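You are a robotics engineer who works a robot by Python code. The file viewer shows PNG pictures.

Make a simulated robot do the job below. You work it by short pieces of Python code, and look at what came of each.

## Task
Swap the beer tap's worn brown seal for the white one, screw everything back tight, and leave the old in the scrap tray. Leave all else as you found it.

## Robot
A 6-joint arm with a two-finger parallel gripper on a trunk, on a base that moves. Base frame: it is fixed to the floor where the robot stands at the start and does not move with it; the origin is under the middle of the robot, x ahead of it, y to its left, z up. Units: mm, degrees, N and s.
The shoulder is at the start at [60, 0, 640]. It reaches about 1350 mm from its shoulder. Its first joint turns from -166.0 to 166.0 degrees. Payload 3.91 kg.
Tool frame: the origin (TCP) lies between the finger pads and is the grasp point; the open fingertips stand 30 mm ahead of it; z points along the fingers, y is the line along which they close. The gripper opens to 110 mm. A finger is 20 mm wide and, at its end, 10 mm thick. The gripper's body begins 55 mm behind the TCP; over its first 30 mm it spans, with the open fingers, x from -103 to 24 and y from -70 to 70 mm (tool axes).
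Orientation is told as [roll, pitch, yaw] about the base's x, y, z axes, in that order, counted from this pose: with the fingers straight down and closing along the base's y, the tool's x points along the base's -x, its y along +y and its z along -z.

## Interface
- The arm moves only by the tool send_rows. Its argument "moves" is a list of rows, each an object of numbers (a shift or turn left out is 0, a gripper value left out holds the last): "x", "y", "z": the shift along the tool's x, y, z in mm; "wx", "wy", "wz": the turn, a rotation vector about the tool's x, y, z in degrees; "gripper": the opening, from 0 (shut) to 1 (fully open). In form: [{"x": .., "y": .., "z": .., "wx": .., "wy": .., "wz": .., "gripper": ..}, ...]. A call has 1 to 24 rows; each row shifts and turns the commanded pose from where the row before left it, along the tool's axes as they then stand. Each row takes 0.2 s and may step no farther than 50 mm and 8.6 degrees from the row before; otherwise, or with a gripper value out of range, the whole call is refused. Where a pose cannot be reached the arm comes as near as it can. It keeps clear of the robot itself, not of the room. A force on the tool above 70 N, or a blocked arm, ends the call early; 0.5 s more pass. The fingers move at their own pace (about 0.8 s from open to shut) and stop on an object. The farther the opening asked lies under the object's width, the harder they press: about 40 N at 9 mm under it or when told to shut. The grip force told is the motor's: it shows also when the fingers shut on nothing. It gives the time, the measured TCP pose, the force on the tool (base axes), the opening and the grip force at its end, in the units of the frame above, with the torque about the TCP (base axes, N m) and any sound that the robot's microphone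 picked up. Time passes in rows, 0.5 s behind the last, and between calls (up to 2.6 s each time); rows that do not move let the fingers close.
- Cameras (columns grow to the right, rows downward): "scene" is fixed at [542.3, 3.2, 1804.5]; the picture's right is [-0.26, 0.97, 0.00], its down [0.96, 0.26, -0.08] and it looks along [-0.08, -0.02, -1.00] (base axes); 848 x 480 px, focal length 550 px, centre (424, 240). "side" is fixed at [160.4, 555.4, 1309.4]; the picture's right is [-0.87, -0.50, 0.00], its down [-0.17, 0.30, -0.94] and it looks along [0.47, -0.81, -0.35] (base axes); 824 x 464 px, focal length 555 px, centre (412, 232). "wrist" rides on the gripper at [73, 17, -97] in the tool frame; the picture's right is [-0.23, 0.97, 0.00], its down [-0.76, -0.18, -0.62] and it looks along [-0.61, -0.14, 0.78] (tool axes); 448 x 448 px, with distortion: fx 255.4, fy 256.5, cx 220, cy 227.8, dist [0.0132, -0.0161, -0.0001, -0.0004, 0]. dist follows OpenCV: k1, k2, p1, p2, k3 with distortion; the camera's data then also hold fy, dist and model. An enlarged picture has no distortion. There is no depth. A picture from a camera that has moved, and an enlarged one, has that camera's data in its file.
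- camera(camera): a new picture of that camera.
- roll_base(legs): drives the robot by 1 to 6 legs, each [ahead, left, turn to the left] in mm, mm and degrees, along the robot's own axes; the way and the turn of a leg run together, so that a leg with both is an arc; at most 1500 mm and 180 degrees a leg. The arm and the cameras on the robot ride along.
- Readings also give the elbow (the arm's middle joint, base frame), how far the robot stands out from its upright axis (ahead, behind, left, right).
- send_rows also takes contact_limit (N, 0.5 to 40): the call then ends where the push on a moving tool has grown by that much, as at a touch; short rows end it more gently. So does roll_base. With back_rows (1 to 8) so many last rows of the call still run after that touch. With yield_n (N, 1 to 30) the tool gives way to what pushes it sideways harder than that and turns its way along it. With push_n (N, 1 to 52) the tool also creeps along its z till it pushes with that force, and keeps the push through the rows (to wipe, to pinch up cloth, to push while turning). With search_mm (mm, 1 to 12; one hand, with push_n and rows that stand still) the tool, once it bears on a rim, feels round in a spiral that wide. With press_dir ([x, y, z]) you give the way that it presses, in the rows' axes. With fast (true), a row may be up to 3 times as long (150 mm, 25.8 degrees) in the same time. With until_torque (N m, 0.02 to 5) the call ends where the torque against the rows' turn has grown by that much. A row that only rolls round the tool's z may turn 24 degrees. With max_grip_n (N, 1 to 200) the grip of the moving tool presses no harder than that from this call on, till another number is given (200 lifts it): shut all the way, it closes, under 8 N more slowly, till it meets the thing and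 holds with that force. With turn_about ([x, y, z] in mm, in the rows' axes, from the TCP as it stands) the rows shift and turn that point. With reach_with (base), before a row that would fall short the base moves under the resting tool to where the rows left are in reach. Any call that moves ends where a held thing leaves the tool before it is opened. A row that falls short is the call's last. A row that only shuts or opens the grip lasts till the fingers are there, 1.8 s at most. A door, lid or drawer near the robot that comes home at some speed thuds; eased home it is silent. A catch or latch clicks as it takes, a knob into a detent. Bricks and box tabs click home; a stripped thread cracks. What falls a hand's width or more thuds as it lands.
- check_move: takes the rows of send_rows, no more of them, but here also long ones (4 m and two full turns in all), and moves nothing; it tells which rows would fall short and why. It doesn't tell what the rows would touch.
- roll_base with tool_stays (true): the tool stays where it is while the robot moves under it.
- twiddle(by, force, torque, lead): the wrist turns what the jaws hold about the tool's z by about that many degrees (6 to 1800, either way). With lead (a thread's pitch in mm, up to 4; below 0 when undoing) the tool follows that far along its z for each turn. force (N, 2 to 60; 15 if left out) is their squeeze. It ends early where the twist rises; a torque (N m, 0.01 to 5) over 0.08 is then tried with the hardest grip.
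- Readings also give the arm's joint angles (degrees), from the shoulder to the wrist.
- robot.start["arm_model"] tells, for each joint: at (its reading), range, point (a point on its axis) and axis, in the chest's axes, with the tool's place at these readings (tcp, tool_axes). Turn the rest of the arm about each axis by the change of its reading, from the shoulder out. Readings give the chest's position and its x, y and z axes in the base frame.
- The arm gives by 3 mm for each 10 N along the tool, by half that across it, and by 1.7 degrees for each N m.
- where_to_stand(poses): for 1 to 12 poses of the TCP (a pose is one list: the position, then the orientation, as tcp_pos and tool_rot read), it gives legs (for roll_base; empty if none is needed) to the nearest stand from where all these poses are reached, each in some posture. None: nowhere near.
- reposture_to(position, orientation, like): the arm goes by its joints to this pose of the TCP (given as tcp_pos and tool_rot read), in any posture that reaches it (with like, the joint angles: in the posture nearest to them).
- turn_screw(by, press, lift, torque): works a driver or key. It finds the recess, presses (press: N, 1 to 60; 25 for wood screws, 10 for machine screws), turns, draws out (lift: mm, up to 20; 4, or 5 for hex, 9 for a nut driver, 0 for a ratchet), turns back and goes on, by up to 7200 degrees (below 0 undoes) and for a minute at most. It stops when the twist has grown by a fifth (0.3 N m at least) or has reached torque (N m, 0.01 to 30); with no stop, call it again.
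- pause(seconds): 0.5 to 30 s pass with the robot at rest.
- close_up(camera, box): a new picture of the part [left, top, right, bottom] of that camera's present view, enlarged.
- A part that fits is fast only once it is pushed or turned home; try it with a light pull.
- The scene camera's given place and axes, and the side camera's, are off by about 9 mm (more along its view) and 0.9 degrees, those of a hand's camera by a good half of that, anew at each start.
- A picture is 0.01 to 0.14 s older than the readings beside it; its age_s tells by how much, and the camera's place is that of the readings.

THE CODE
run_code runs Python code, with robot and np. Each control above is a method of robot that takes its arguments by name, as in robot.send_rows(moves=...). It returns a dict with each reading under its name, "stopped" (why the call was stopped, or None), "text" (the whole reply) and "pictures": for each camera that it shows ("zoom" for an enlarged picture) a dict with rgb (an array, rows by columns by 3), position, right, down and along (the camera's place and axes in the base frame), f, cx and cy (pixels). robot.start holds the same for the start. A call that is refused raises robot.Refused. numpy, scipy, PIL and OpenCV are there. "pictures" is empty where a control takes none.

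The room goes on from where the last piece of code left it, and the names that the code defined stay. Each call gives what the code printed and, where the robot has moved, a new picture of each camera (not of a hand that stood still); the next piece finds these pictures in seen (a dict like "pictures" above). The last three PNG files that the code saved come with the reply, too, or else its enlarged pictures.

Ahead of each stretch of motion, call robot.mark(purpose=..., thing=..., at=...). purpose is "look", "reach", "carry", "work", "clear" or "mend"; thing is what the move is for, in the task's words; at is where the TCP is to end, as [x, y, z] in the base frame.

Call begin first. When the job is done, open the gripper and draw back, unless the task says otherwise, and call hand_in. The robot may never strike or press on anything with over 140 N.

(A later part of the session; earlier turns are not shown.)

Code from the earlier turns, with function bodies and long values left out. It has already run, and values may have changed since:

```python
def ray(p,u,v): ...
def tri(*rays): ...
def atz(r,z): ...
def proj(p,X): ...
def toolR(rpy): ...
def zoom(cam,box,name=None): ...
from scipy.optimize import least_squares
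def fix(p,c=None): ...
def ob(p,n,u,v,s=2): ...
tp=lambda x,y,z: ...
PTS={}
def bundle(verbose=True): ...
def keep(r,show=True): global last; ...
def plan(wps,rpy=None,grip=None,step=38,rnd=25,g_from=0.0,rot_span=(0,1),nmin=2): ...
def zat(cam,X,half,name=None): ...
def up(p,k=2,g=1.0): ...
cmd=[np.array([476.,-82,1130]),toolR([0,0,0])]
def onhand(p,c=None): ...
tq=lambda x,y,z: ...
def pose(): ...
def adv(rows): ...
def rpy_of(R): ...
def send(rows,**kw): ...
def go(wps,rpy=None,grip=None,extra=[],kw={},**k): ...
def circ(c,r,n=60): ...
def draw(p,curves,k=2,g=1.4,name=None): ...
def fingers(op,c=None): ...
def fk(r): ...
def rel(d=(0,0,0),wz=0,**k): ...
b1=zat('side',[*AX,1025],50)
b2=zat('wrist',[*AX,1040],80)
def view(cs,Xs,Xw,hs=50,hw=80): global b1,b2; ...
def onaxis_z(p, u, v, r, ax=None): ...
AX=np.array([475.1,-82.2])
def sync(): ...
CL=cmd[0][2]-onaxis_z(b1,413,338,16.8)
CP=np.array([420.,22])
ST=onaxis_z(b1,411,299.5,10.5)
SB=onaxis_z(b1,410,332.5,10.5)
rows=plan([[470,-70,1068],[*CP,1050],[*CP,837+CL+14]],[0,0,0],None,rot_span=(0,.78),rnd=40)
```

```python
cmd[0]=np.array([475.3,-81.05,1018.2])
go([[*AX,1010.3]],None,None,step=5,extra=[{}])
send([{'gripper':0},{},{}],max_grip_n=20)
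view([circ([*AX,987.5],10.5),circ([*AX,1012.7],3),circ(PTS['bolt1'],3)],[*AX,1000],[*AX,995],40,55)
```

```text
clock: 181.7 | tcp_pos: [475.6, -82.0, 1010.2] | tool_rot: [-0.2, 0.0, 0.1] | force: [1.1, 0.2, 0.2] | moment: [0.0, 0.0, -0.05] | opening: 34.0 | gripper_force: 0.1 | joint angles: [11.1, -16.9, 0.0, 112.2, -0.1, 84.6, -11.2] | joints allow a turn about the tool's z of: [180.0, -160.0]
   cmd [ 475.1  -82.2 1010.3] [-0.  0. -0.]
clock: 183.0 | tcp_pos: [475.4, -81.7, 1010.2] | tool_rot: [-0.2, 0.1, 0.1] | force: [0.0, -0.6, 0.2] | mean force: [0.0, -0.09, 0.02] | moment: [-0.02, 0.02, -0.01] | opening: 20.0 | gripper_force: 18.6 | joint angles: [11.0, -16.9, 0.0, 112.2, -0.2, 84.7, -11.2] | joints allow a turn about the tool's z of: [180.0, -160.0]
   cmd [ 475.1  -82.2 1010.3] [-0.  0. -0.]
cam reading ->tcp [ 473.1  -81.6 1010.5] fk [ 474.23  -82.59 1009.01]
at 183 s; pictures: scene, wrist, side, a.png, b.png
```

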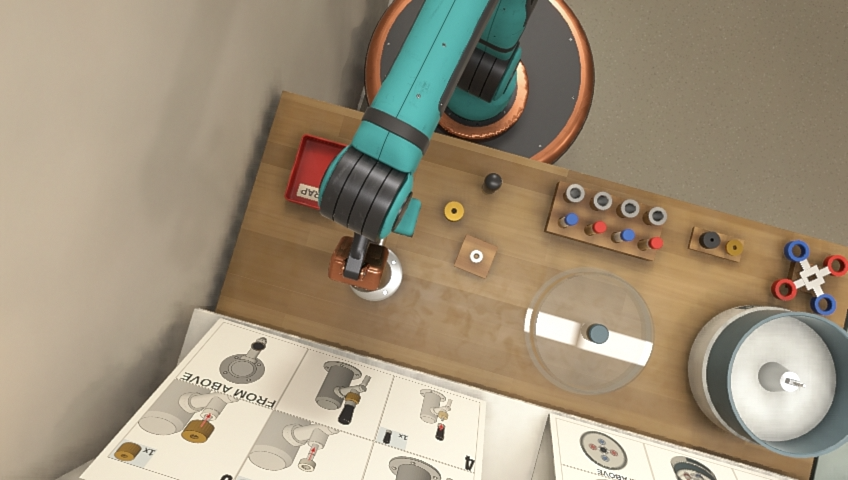

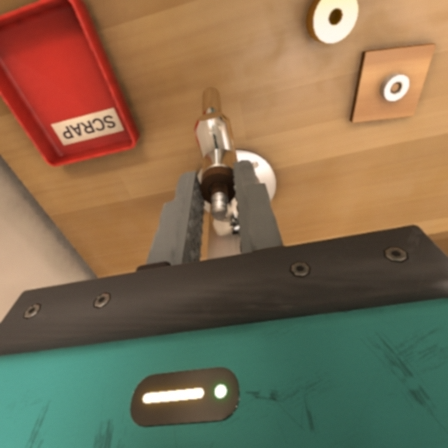

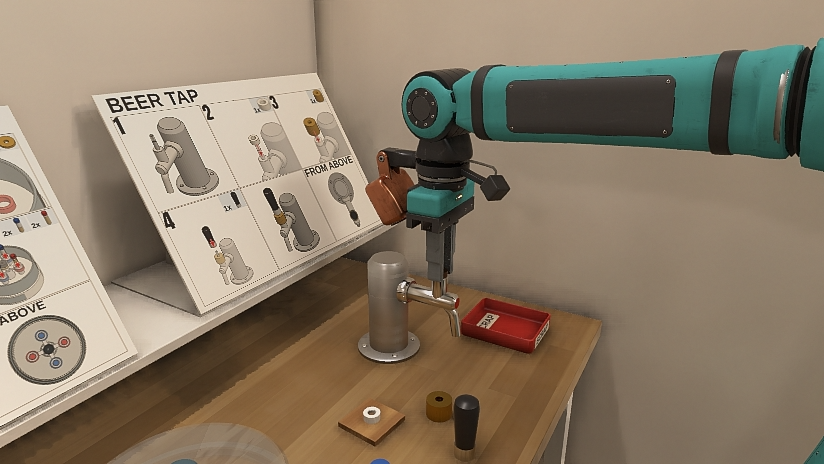

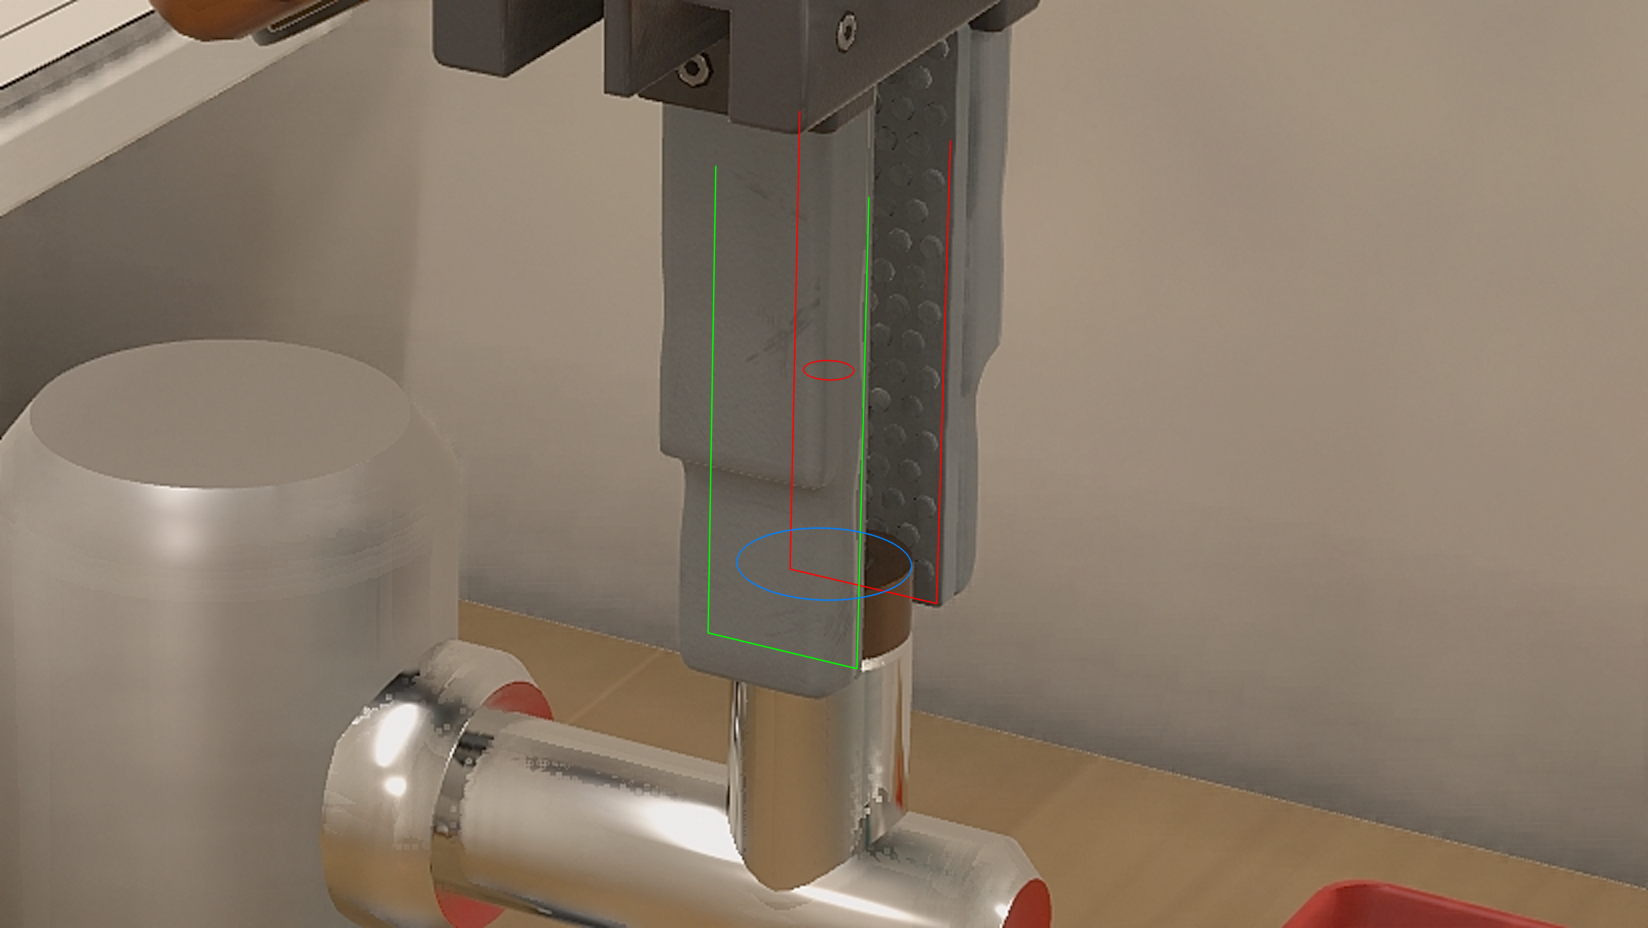

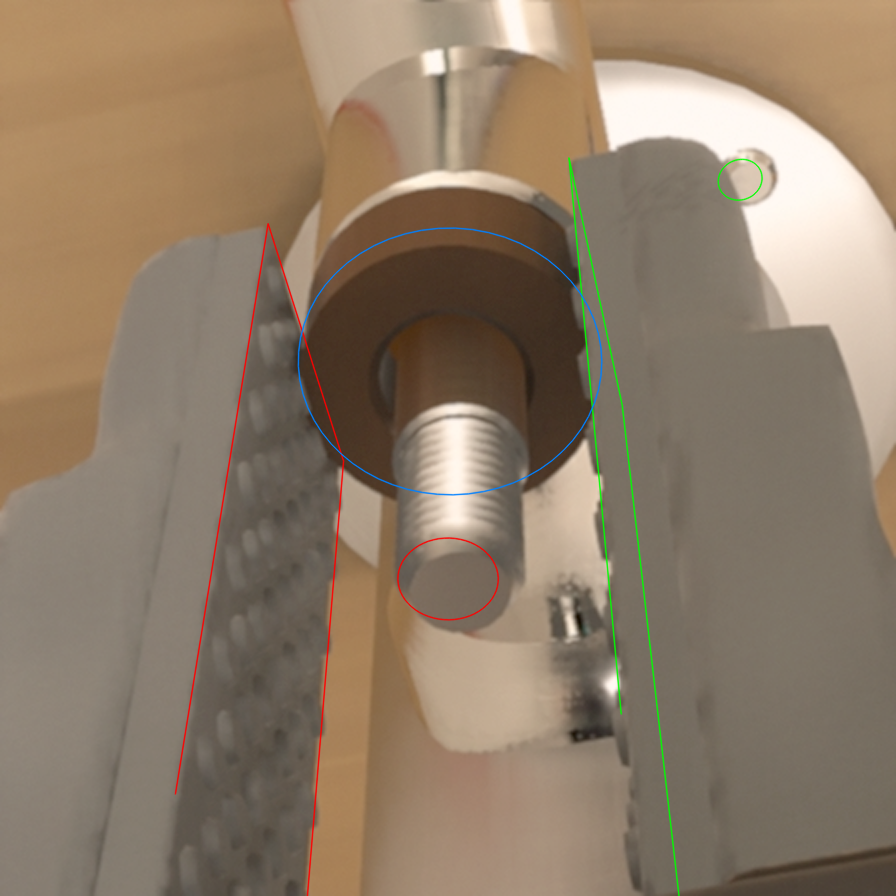

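```python
TP=np.array([412.,-215])
robot.mark(purpose='carry',thing="worn brown seal",at=[*TP,874])
send([rel([0,.4,4.6])]+[rel([0,0,4.8]) for i in range(9)],contact_limit=10)
view([circ([*cmd[0][:2],cmd[0][2]-22.5],10.5),circ([*AX,1012.7],3),circ([*AX,978.8],10.5)],[*AX,1000],[*AX,1010],40,55)
rows=plan([[468,-98,1068],[*TP,1045],[*TP,887]],[0,0,0],None,rnd=40)
print(len(rows),robot.check_move(moves=rows[:24])['text'])
```

```text
clock: 185.7 | tcp_pos: [473.9, -80.7, 1058.5] | tool_rot: [-0.2, 0.1, 0.1] | force: [-0.7, -0.3, 0.3] | moment: [0.0, 0.0, -0.03] | opening: 20.0 | gripper_force: 18.1 | joint angles: [11.0, -16.9, 0.0, 107.1, -0.2, 89.7, -11.1] | joints allow a turn about the tool's z of: [180.0, -160.0]
   cmd [ 475.1  -81.8 1058.1] [-0.  0. -0.]
cam reading ->tcp [ 473.4  -81.5 1060.2] fk [ 472.76  -82.29 1057.83]
10 every row is in reach
at 186 s; pictures: scene, wrist, side, a.png, b.png
```

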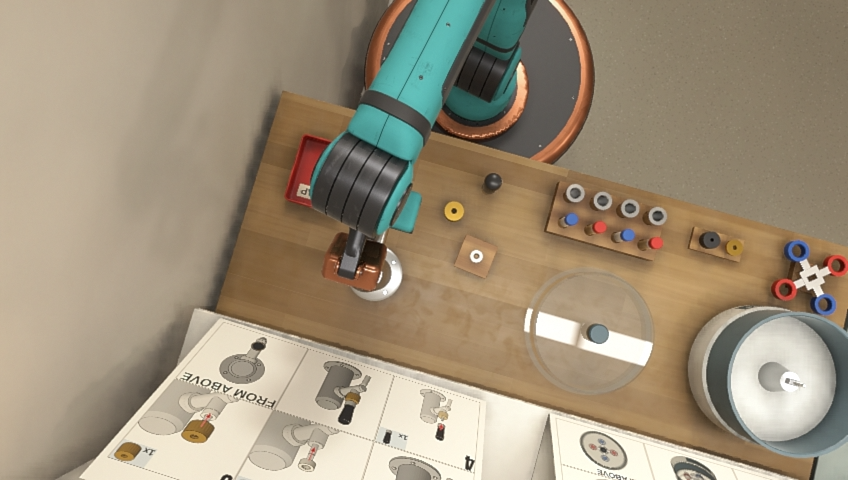

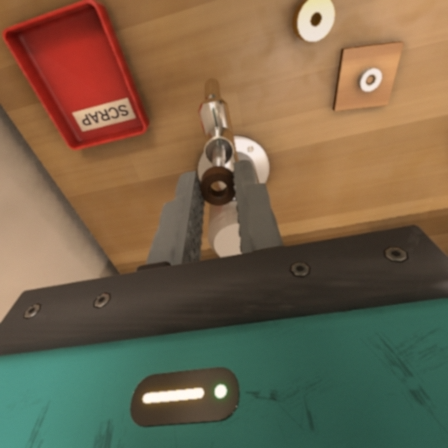

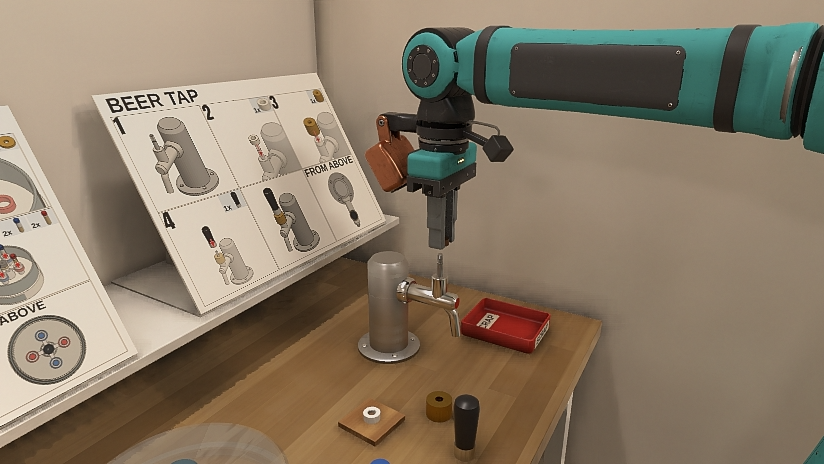

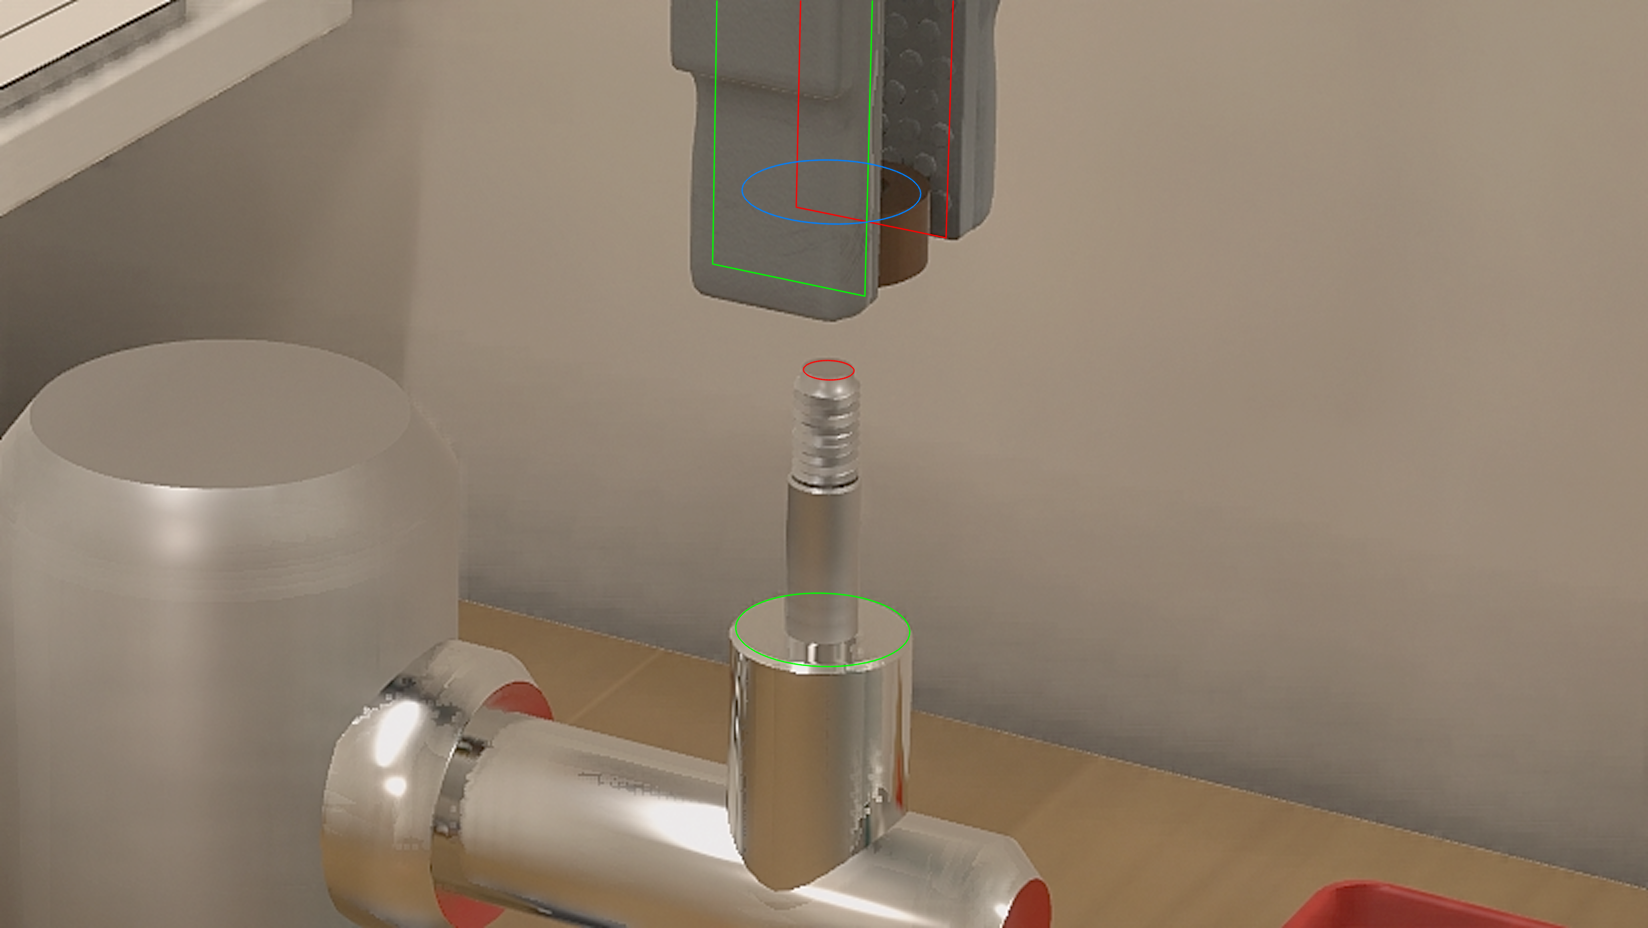

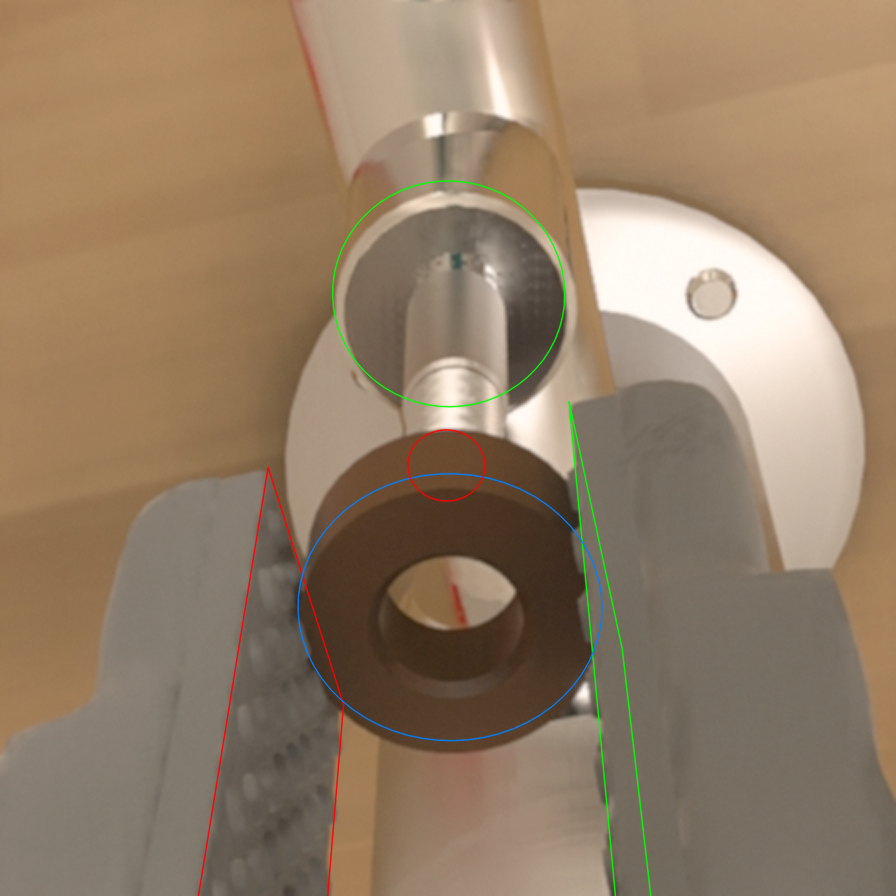

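```python
cmd[0]=np.array([473.6,-82.2,1058.1])
go([[468,-98,1068],[*TP,1045],[*TP,886]],[0,0,0],None,rnd=40,step=34)
send([rel([0,0,-4]),rel([0,0,-4])]+[rel([0,0,-1.5]) for i in range(7)],contact_limit=2.5)
view([circ([*cmd[0][:2],cmd[0][2]-22.5],10.5)],[*TP,865],[*TP,850],50,120)
```

```text
clock: 188.4 | tcp_pos: [412.4, -214.5, 886.8] | tool_rot: [-0.2, 0.1, 0.1] | force: [-0.2, 0.2, -0.1] | moment: [0.0, -0.01, 0.0] | opening: 20.0 | gripper_force: 18.8 | joint angles: [31.1, -16.4, 0.0, 124.8, -0.2, 71.5, -31.2] | joints allow a turn about the tool's z of: [200.0, -140.0]
   cmd [ 412. -215.  886.] [-0.  0.  0.]
clock: 190.4 | tcp_pos: [412.1, -214.0, 874.7] | tool_rot: [-0.2, 0.1, 0.1] | force: [0.2, -0.4, 0.4] | moment: [0.0, -0.03, 0.0] | opening: 20.0 | gripper_force: 18.2 | joint angles: [31.2, -16.1, 0.0, 126.0, -0.2, 70.1, -31.3] | joints allow a turn about the tool's z of: [200.0, -140.0] | stopped in row 8: the force on the tool changed by as much as was asked; the commanded pose now lies on the row's line, as far along as the tool got
STOPPED stopped in row 8: the force on the tool changed by as much as was asked; the commanded pose now lies on the row's line, as far along as the tool got
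   cmd [ 411.95 -215.03  873.52] [-0.2  0.1  0.1]
cam reading ->tcp [ 411.57 -215.11  874.54] fk [ 411.81 -214.86  872.44]
at 190 s; pictures: scene, wrist, side, a.png, b.png
```

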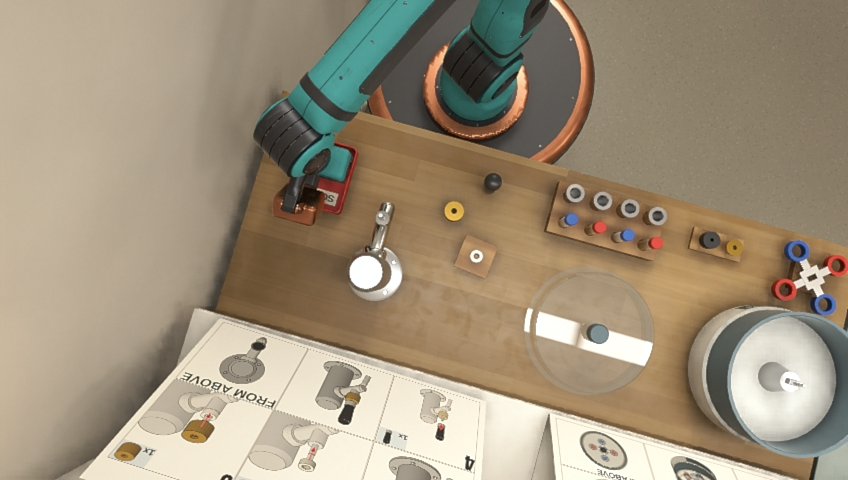

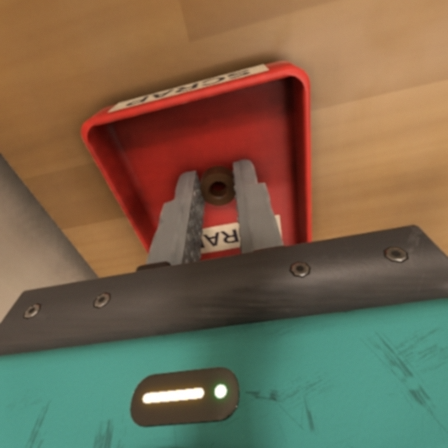

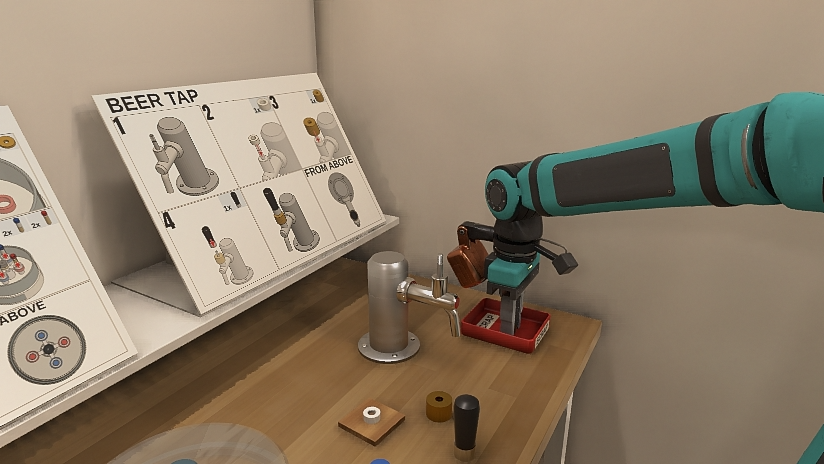

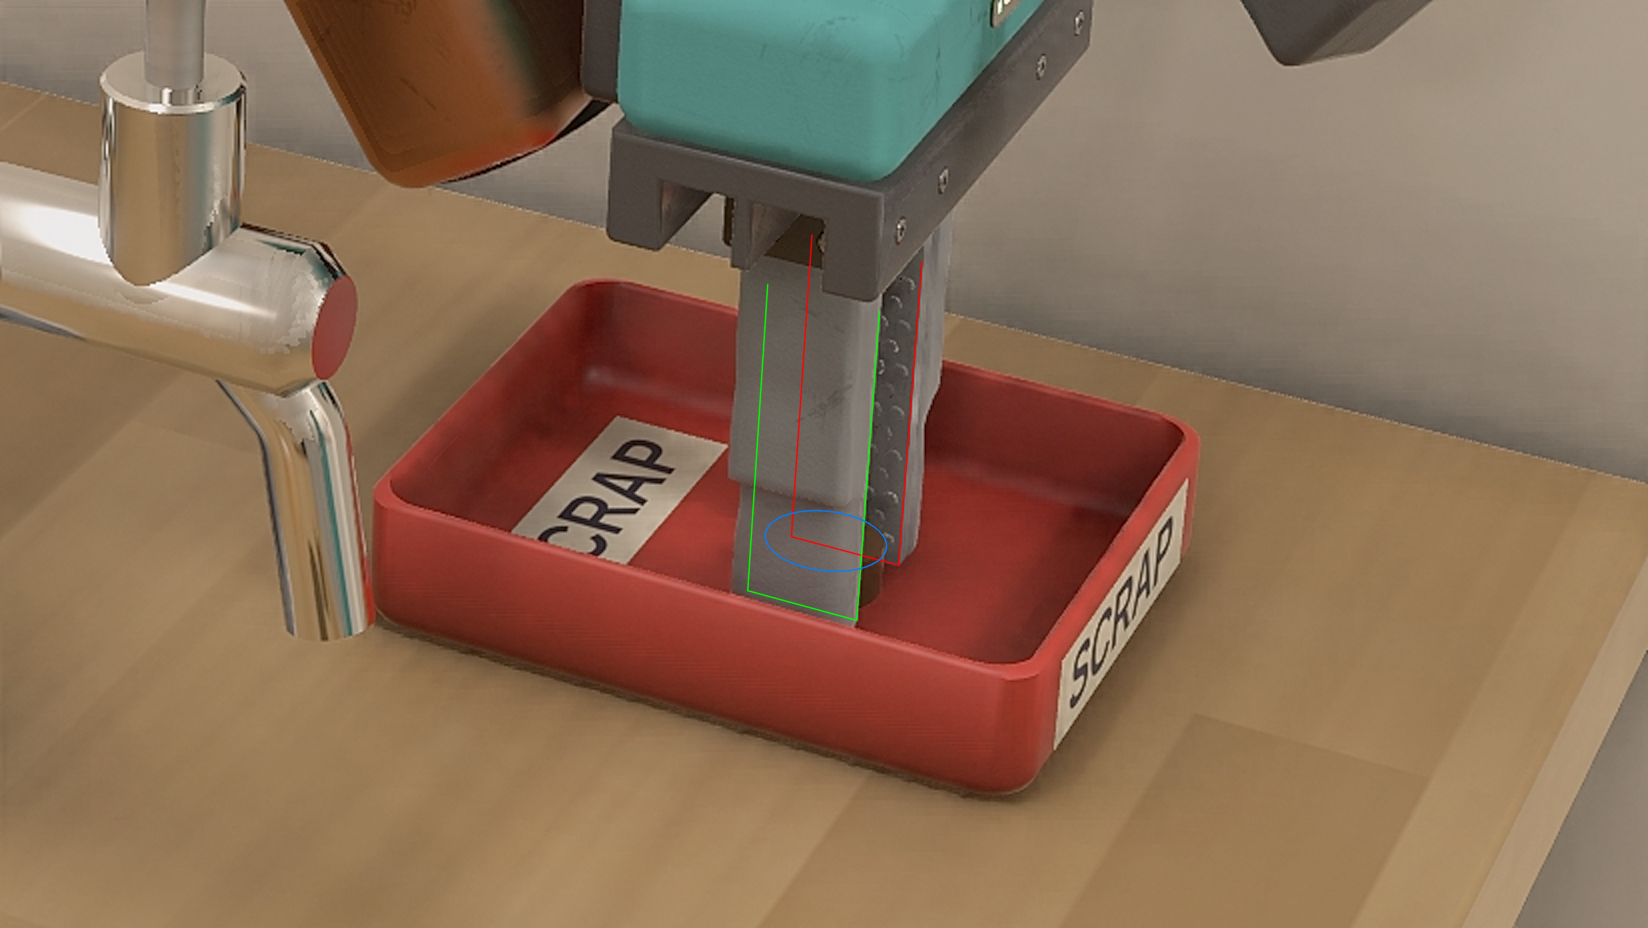

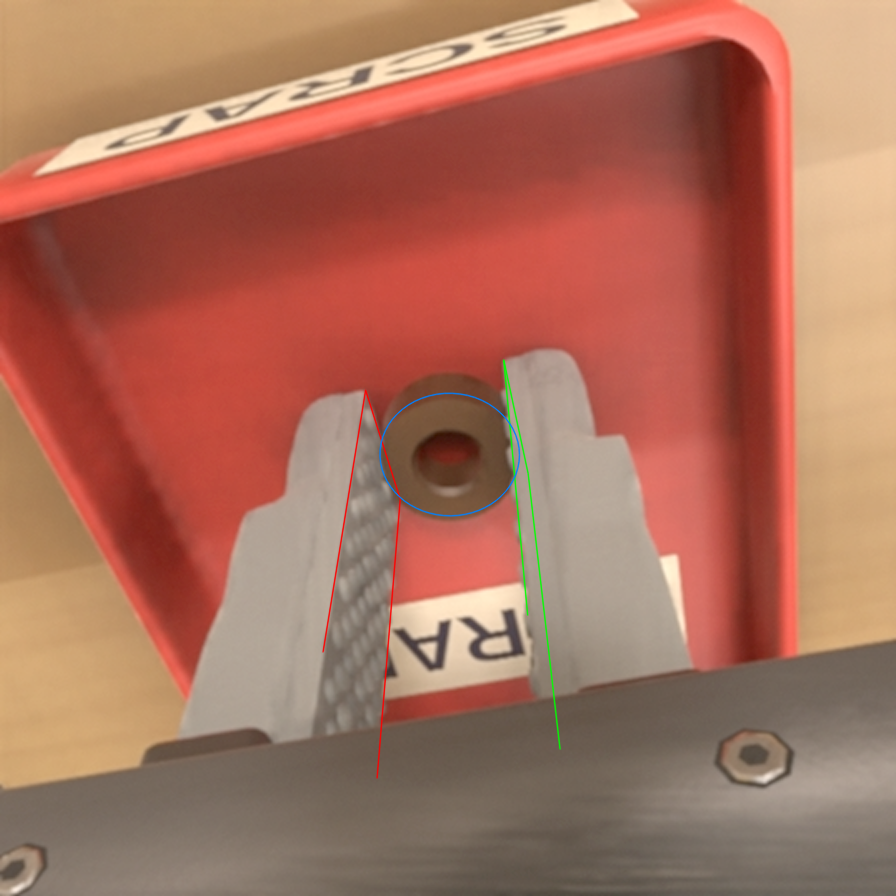

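```python
robot.mark(purpose='clear',thing="worn brown seal",at=[*TP,950])
send([{'gripper':34/110}])
WP=PTS['seal'][:2].copy()
robot.mark(purpose='reach',thing="white seal",at=[*WP,877])
go([[*cmd[0][:2],1030],[430,-130,1075],[455,-25,1075],[*WP,1020],[*WP,889]],[0,0,0],34,rnd=45,step=42)
view([circ([*WP,854.3],10.4),circ([*WP,845.5],10.4)],[*WP,860],[*WP,855],40,55)
```

```text
clock: 190.9 | tcp_pos: [414.0, -214.1, 874.2] | tool_rot: [-0.1, 0.1, 0.1] | force: [-0.5, 0.6, -0.7] | mean force: [-0.25, -0.34, 0.43] | moment: [-0.01, -0.01, 0.01] | opening: 34.1 | gripper_force: 0.0 | joint angles: [31.2, -16.0, 0.0, 125.9, -0.2, 70.1, -31.3] | joints allow a turn about the tool's z of: [200.0, -140.0]
   cmd [ 411.95 -215.03  873.52] [-0.2  0.1  0.1]
clock: 194.6 | tcp_pos: [486.3, 80.3, 890.3] | tool_rot: [-0.1, 0.0, -0.4] | force: [0.4, -0.2, 0.1] | moment: [0.0, 0.01, 0.0] | opening: 34.1 | gripper_force: 0.0 | joint angles: [-10.7, -14.2, 0.0, 122.7, -0.1, 71.4, 11.1] | joints allow a turn about the tool's z of: [160.0, -180.0]
   cmd [484.96  79.11 889.  ] [ 0.  0. -0.]
cam reading ->tcp [486.   79.9 890.8] fk [487.42  78.82 888.96]
at 195 s; pictures: scene, wrist, side, a.png, b.png
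```

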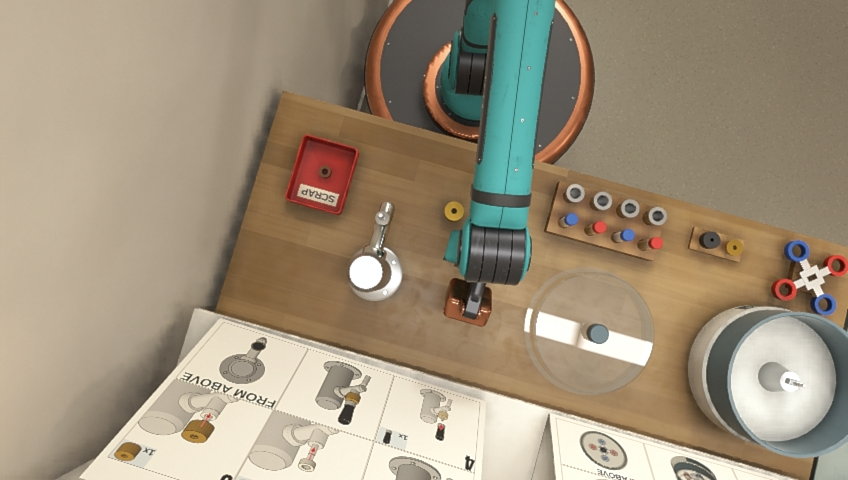

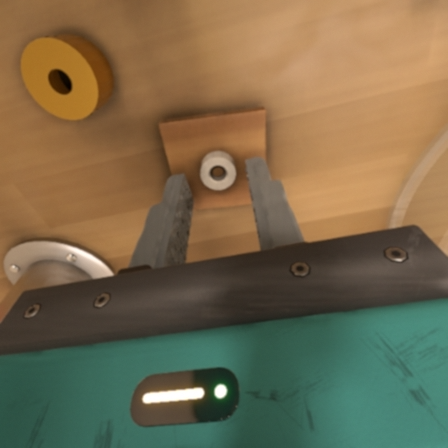

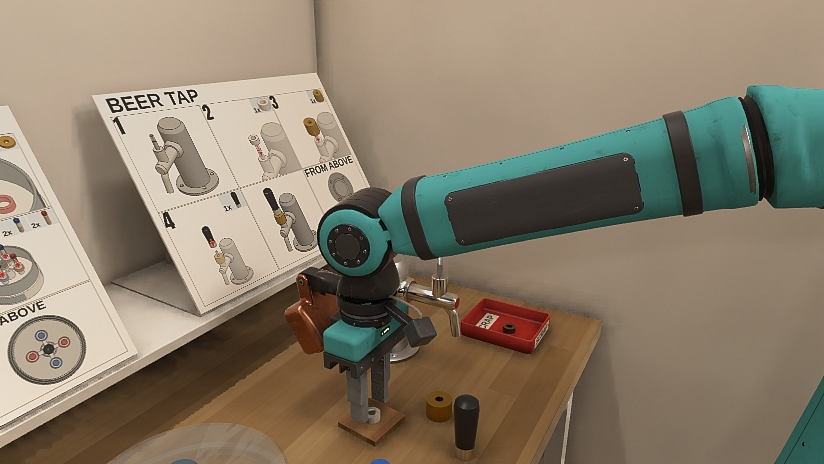

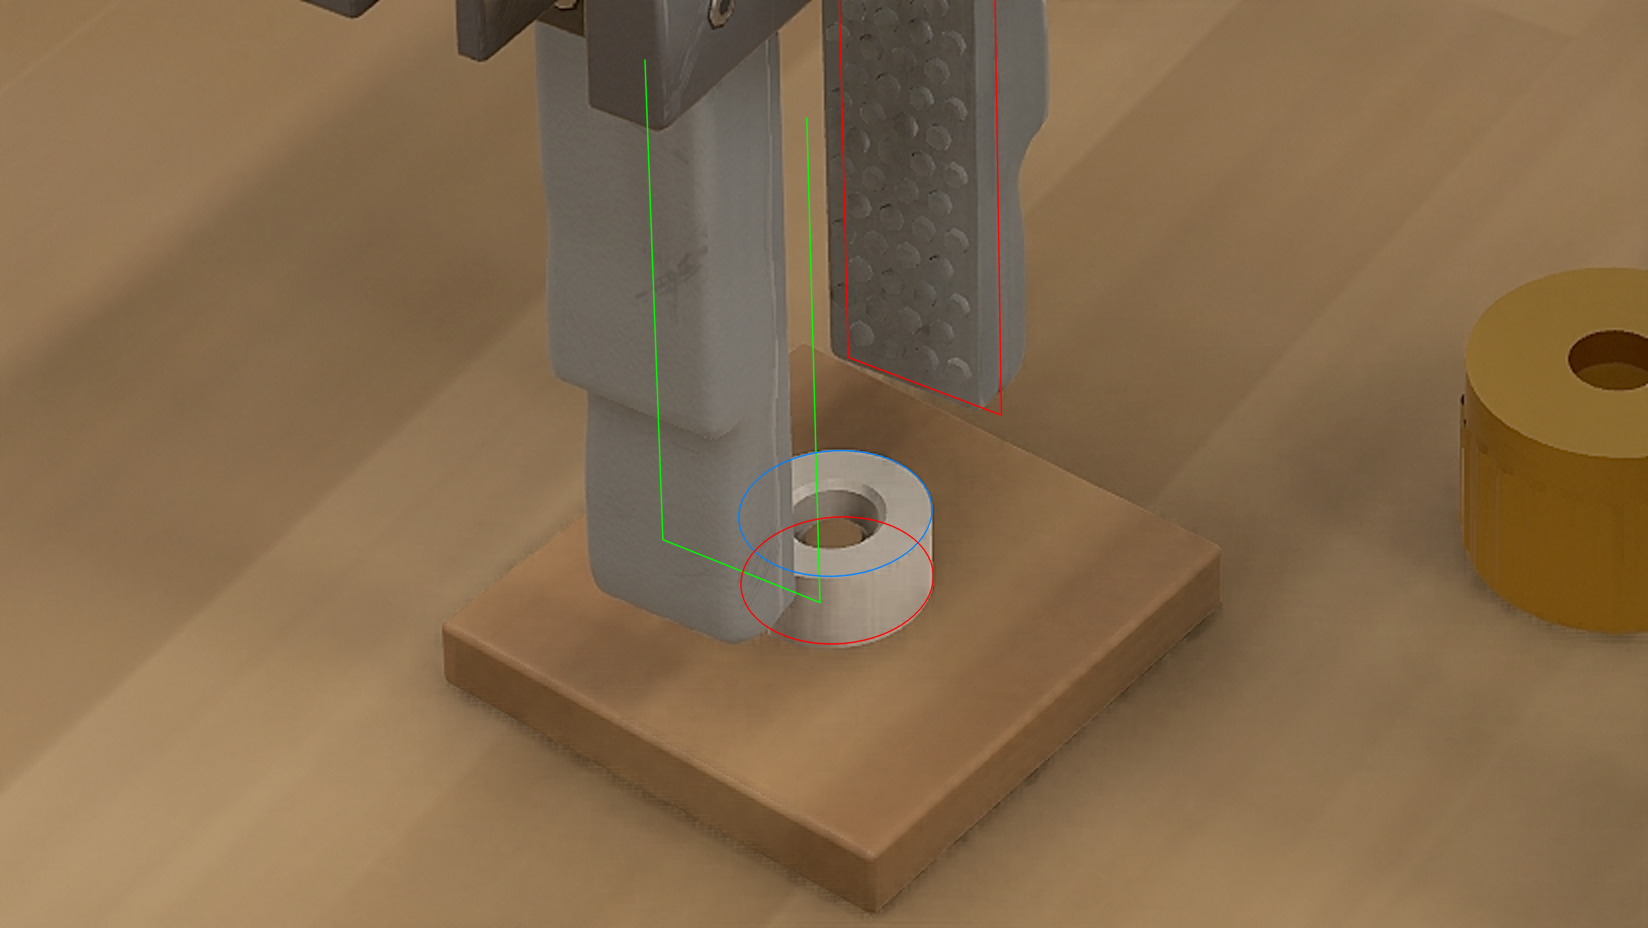

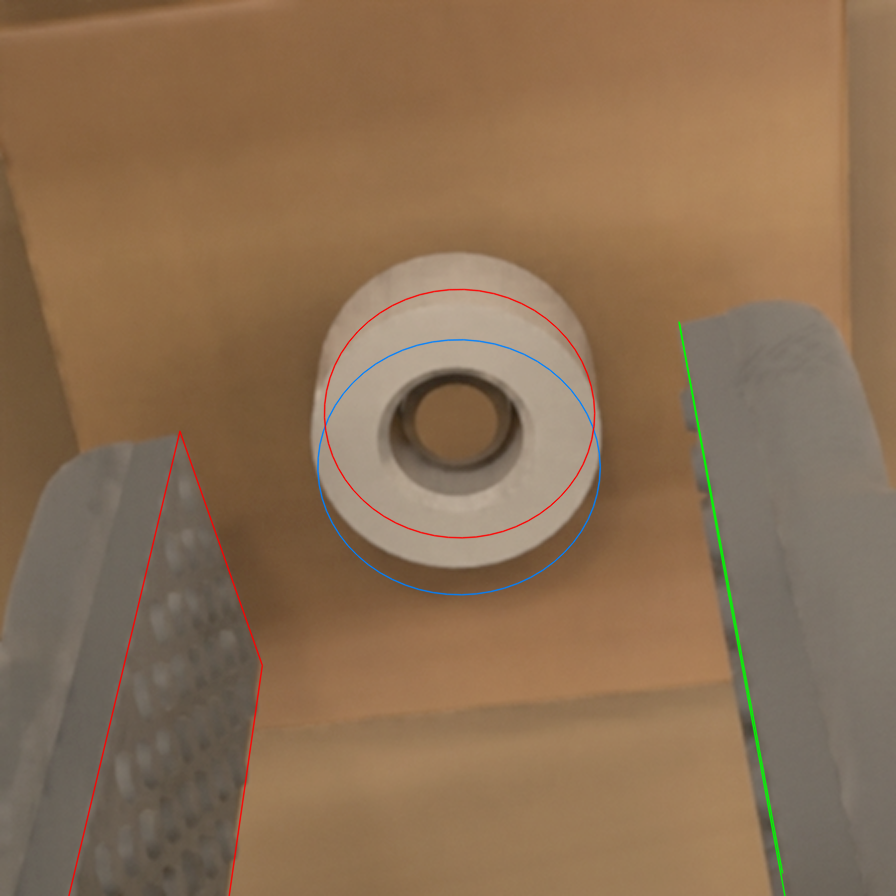

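```python
def offs(Xs,ds,Xw,dw):
    # ds: seen-minus-drawn shift of the hand in the side picture; dw: same for the fixed thing in the wrist picture (2x px)
    qs,qw=fix(b1),fix(b2);Xs=np.array(Xs,float);Xw=np.array(Xw,float)
    f=lambda d:np.r_[2*(proj(qs,Xs+d)-proj(qs,Xs))-ds,(2*(proj(qw,Xw-d)-proj(qw,Xw))-dw)*.7]
    s=least_squares(f,np.zeros(3));print('hand offset',s.x,'res',s.fun);return s.x
d=offs(cmd[0]-[0,0,30],[-20,-7],[*WP,854.3],[-3.5,-30])
cmd[0]=cmd[0]+d
go([[*WP,876.8]],None,None,step=6,extra=[{}])
send([{'gripper':0},{}],max_grip_n=20)
view([circ([*WP,854.3],10.4),circ([*WP,845.5],10.4)],[*WP,860],[*WP,855],40,55)
```

```text
hand offset [ 2.73 -0.35 -0.45] res [ 0.78  0.41 -0.36 -0.75]
clock: 195.7 | tcp_pos: [484.2, 79.1, 879.7] | tool_rot: [0.0, -0.1, -0.4] | force: [0.3, -0.6, 0.2] | moment: [-0.01, -0.03, -0.01] | opening: 34.1 | gripper_force: 0.1 | joint angles: [-10.7, -14.3, 0.0, 123.9, -0.1, 70.2, 11.1] | joints allow a turn about the tool's z of: [160.0, -180.0]
   cmd [484.96  79.11 876.8 ] [ 0.  0. -0.]
clock: 196.9 | tcp_pos: [484.0, 78.7, 879.4] | tool_rot: [-0.1, 0.1, -0.4] | force: [0.3, 0.7, 0.5] | mean force: [-0.04, -0.02, -0.13] | moment: [0.02, 0.0, -0.02] | opening: 19.5 | gripper_force: 19.0 | joint angles: [-10.7, -14.2, 0.0, 123.9, -0.1, 70.3, 11.1] | joints allow a turn about the tool's z of: [160.0, -180.0]
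   cmd [484.96  79.11 876.8 ] [ 0.  0. -0.]
cam reading ->tcp [483.4  79.6 879.3] fk [484.21  78.17 877.81]
at 197 s; pictures: scene, wrist, side, a.png, b.png
```

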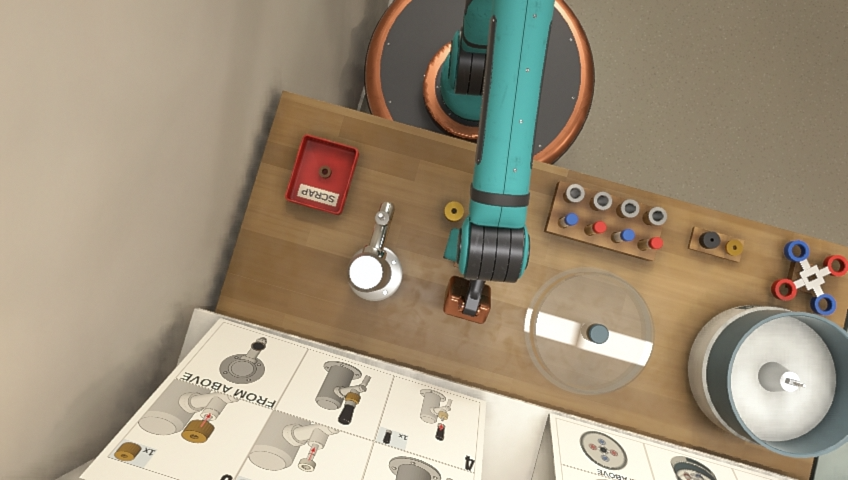

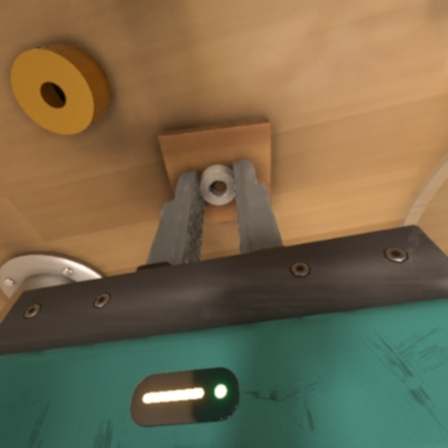

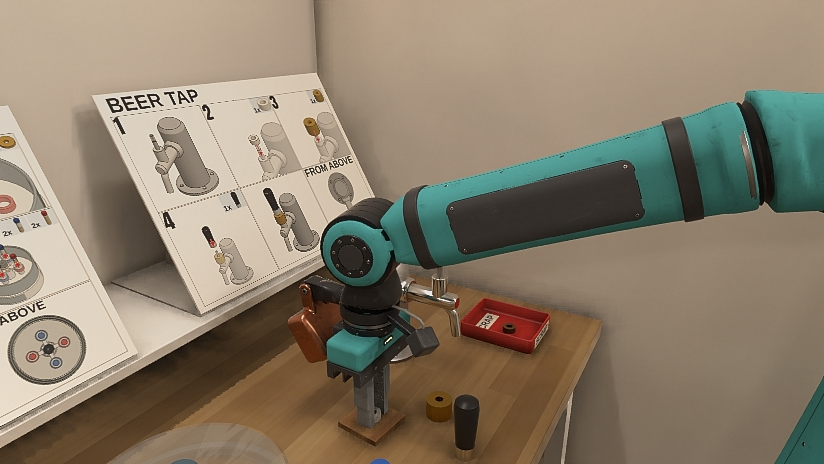

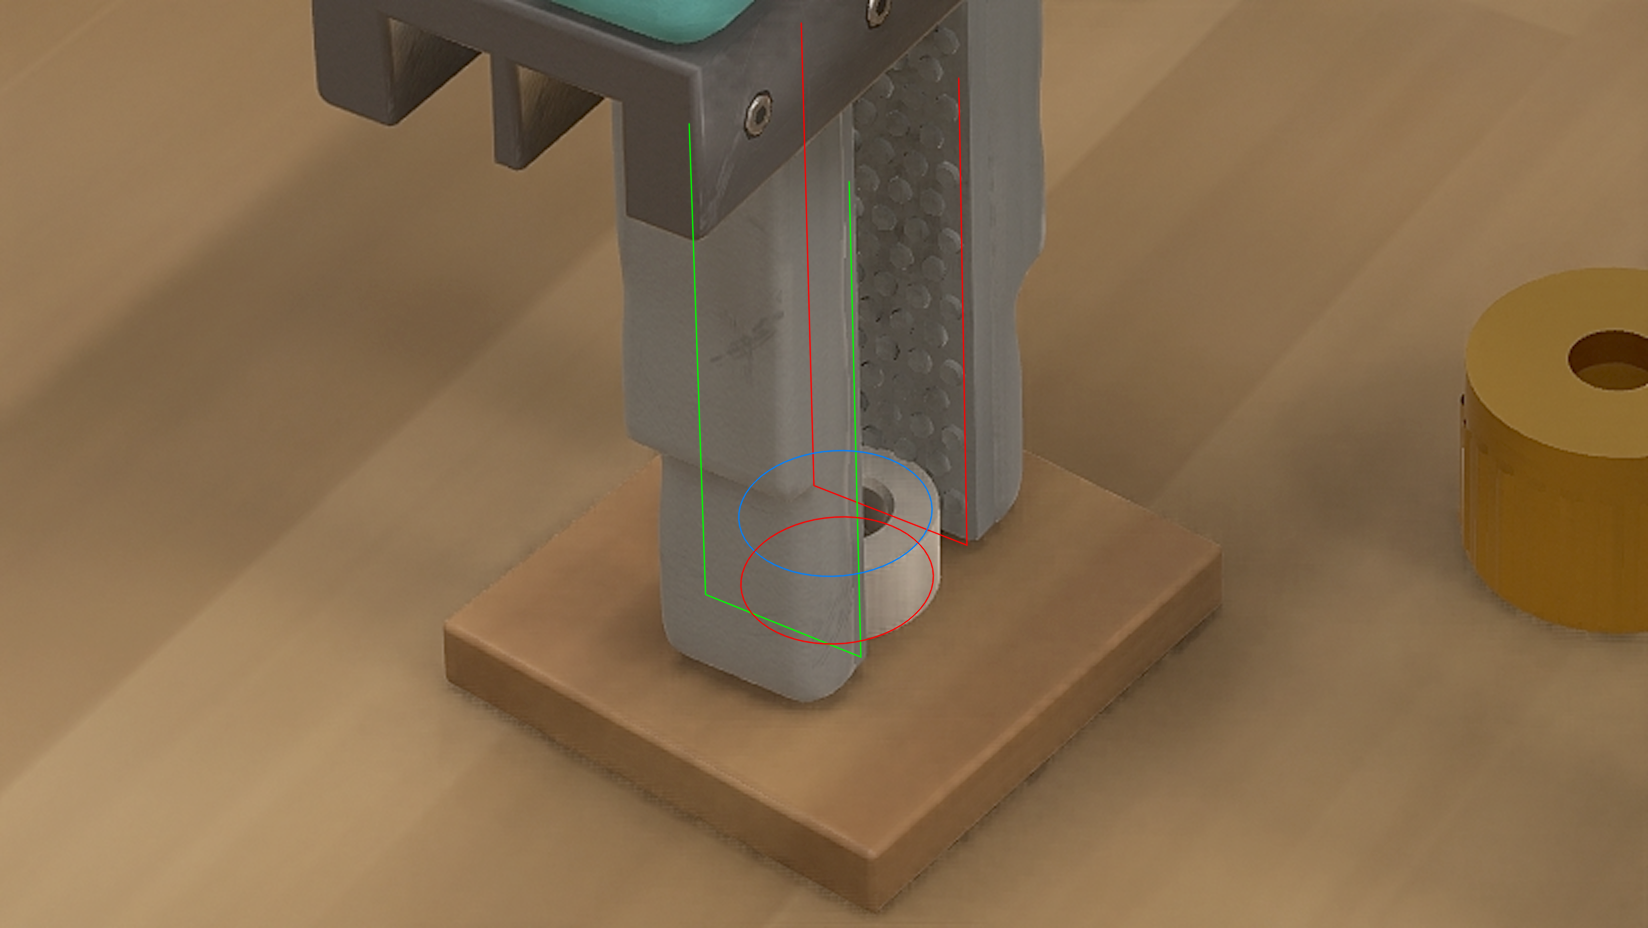

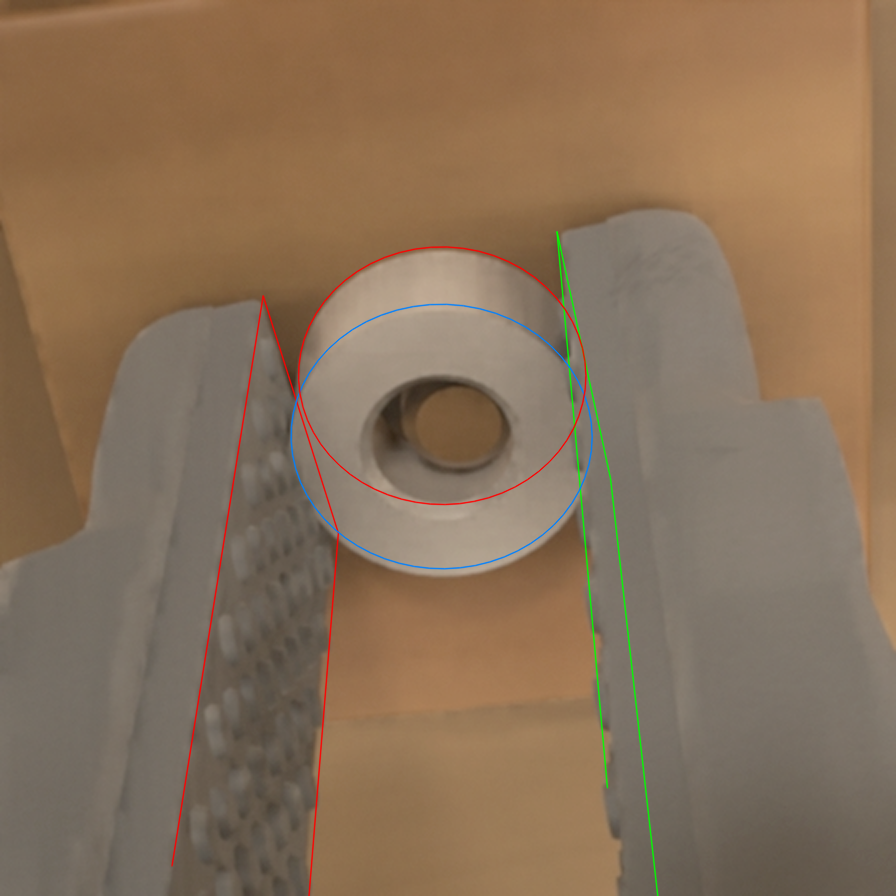

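```python
cmd[0]=np.array([484.5,78.0,877.8]);cmd[1]=toolR([-.1,0,-.3])
robot.mark(purpose='carry',thing="white seal",at=[*AX,1010])
pre=[rel([0,.6,2]),rel([0,0,4]),rel([0,0,8])]
sv=[cmd[0].copy(),cmd[1].copy()];adv(pre)
rows=plan([[484.5,78.6,1030],[478,-35,1082],[*AX,1078],[*AX,1052]],[0,0,0],None,rnd=40,step=34)
cmd[:]=sv
send(pre+rows+[{}])
view([circ([*cmd[0][:2],cmd[0][2]-22.3],10.4),circ([*AX,1012.7],3),circ([*AX,978.8],10.5),circ([*cmd[0][:2],cmd[0][2]-31.3],10.4),circ([*AX,998],4.4)],[*AX,1000],[*AX,1010],40,45)
```

```text
clock: 200.4 | tcp_pos: [474.7, -79.5, 1052.5] | tool_rot: [0.1, 0.0, 0.0] | force: [0.4, 0.1, -0.4] | moment: [0.01, 0.03, -0.02] | opening: 19.5 | gripper_force: 17.9 | joint angles: [10.9, -16.9, 0.0, 107.7, 0.2, 89.2, -11.0] | joints allow a turn about the tool's z of: [180.0, -160.0]
   cmd [ 475.1  -82.2 1052. ] [-0.  0. -0.]
cam reading ->tcp [ 473.8  -79.7 1053.9] fk [ 473.26  -80.18 1052.1 ]
at 200 s; pictures: scene, wrist, side, a.png, b.png
```

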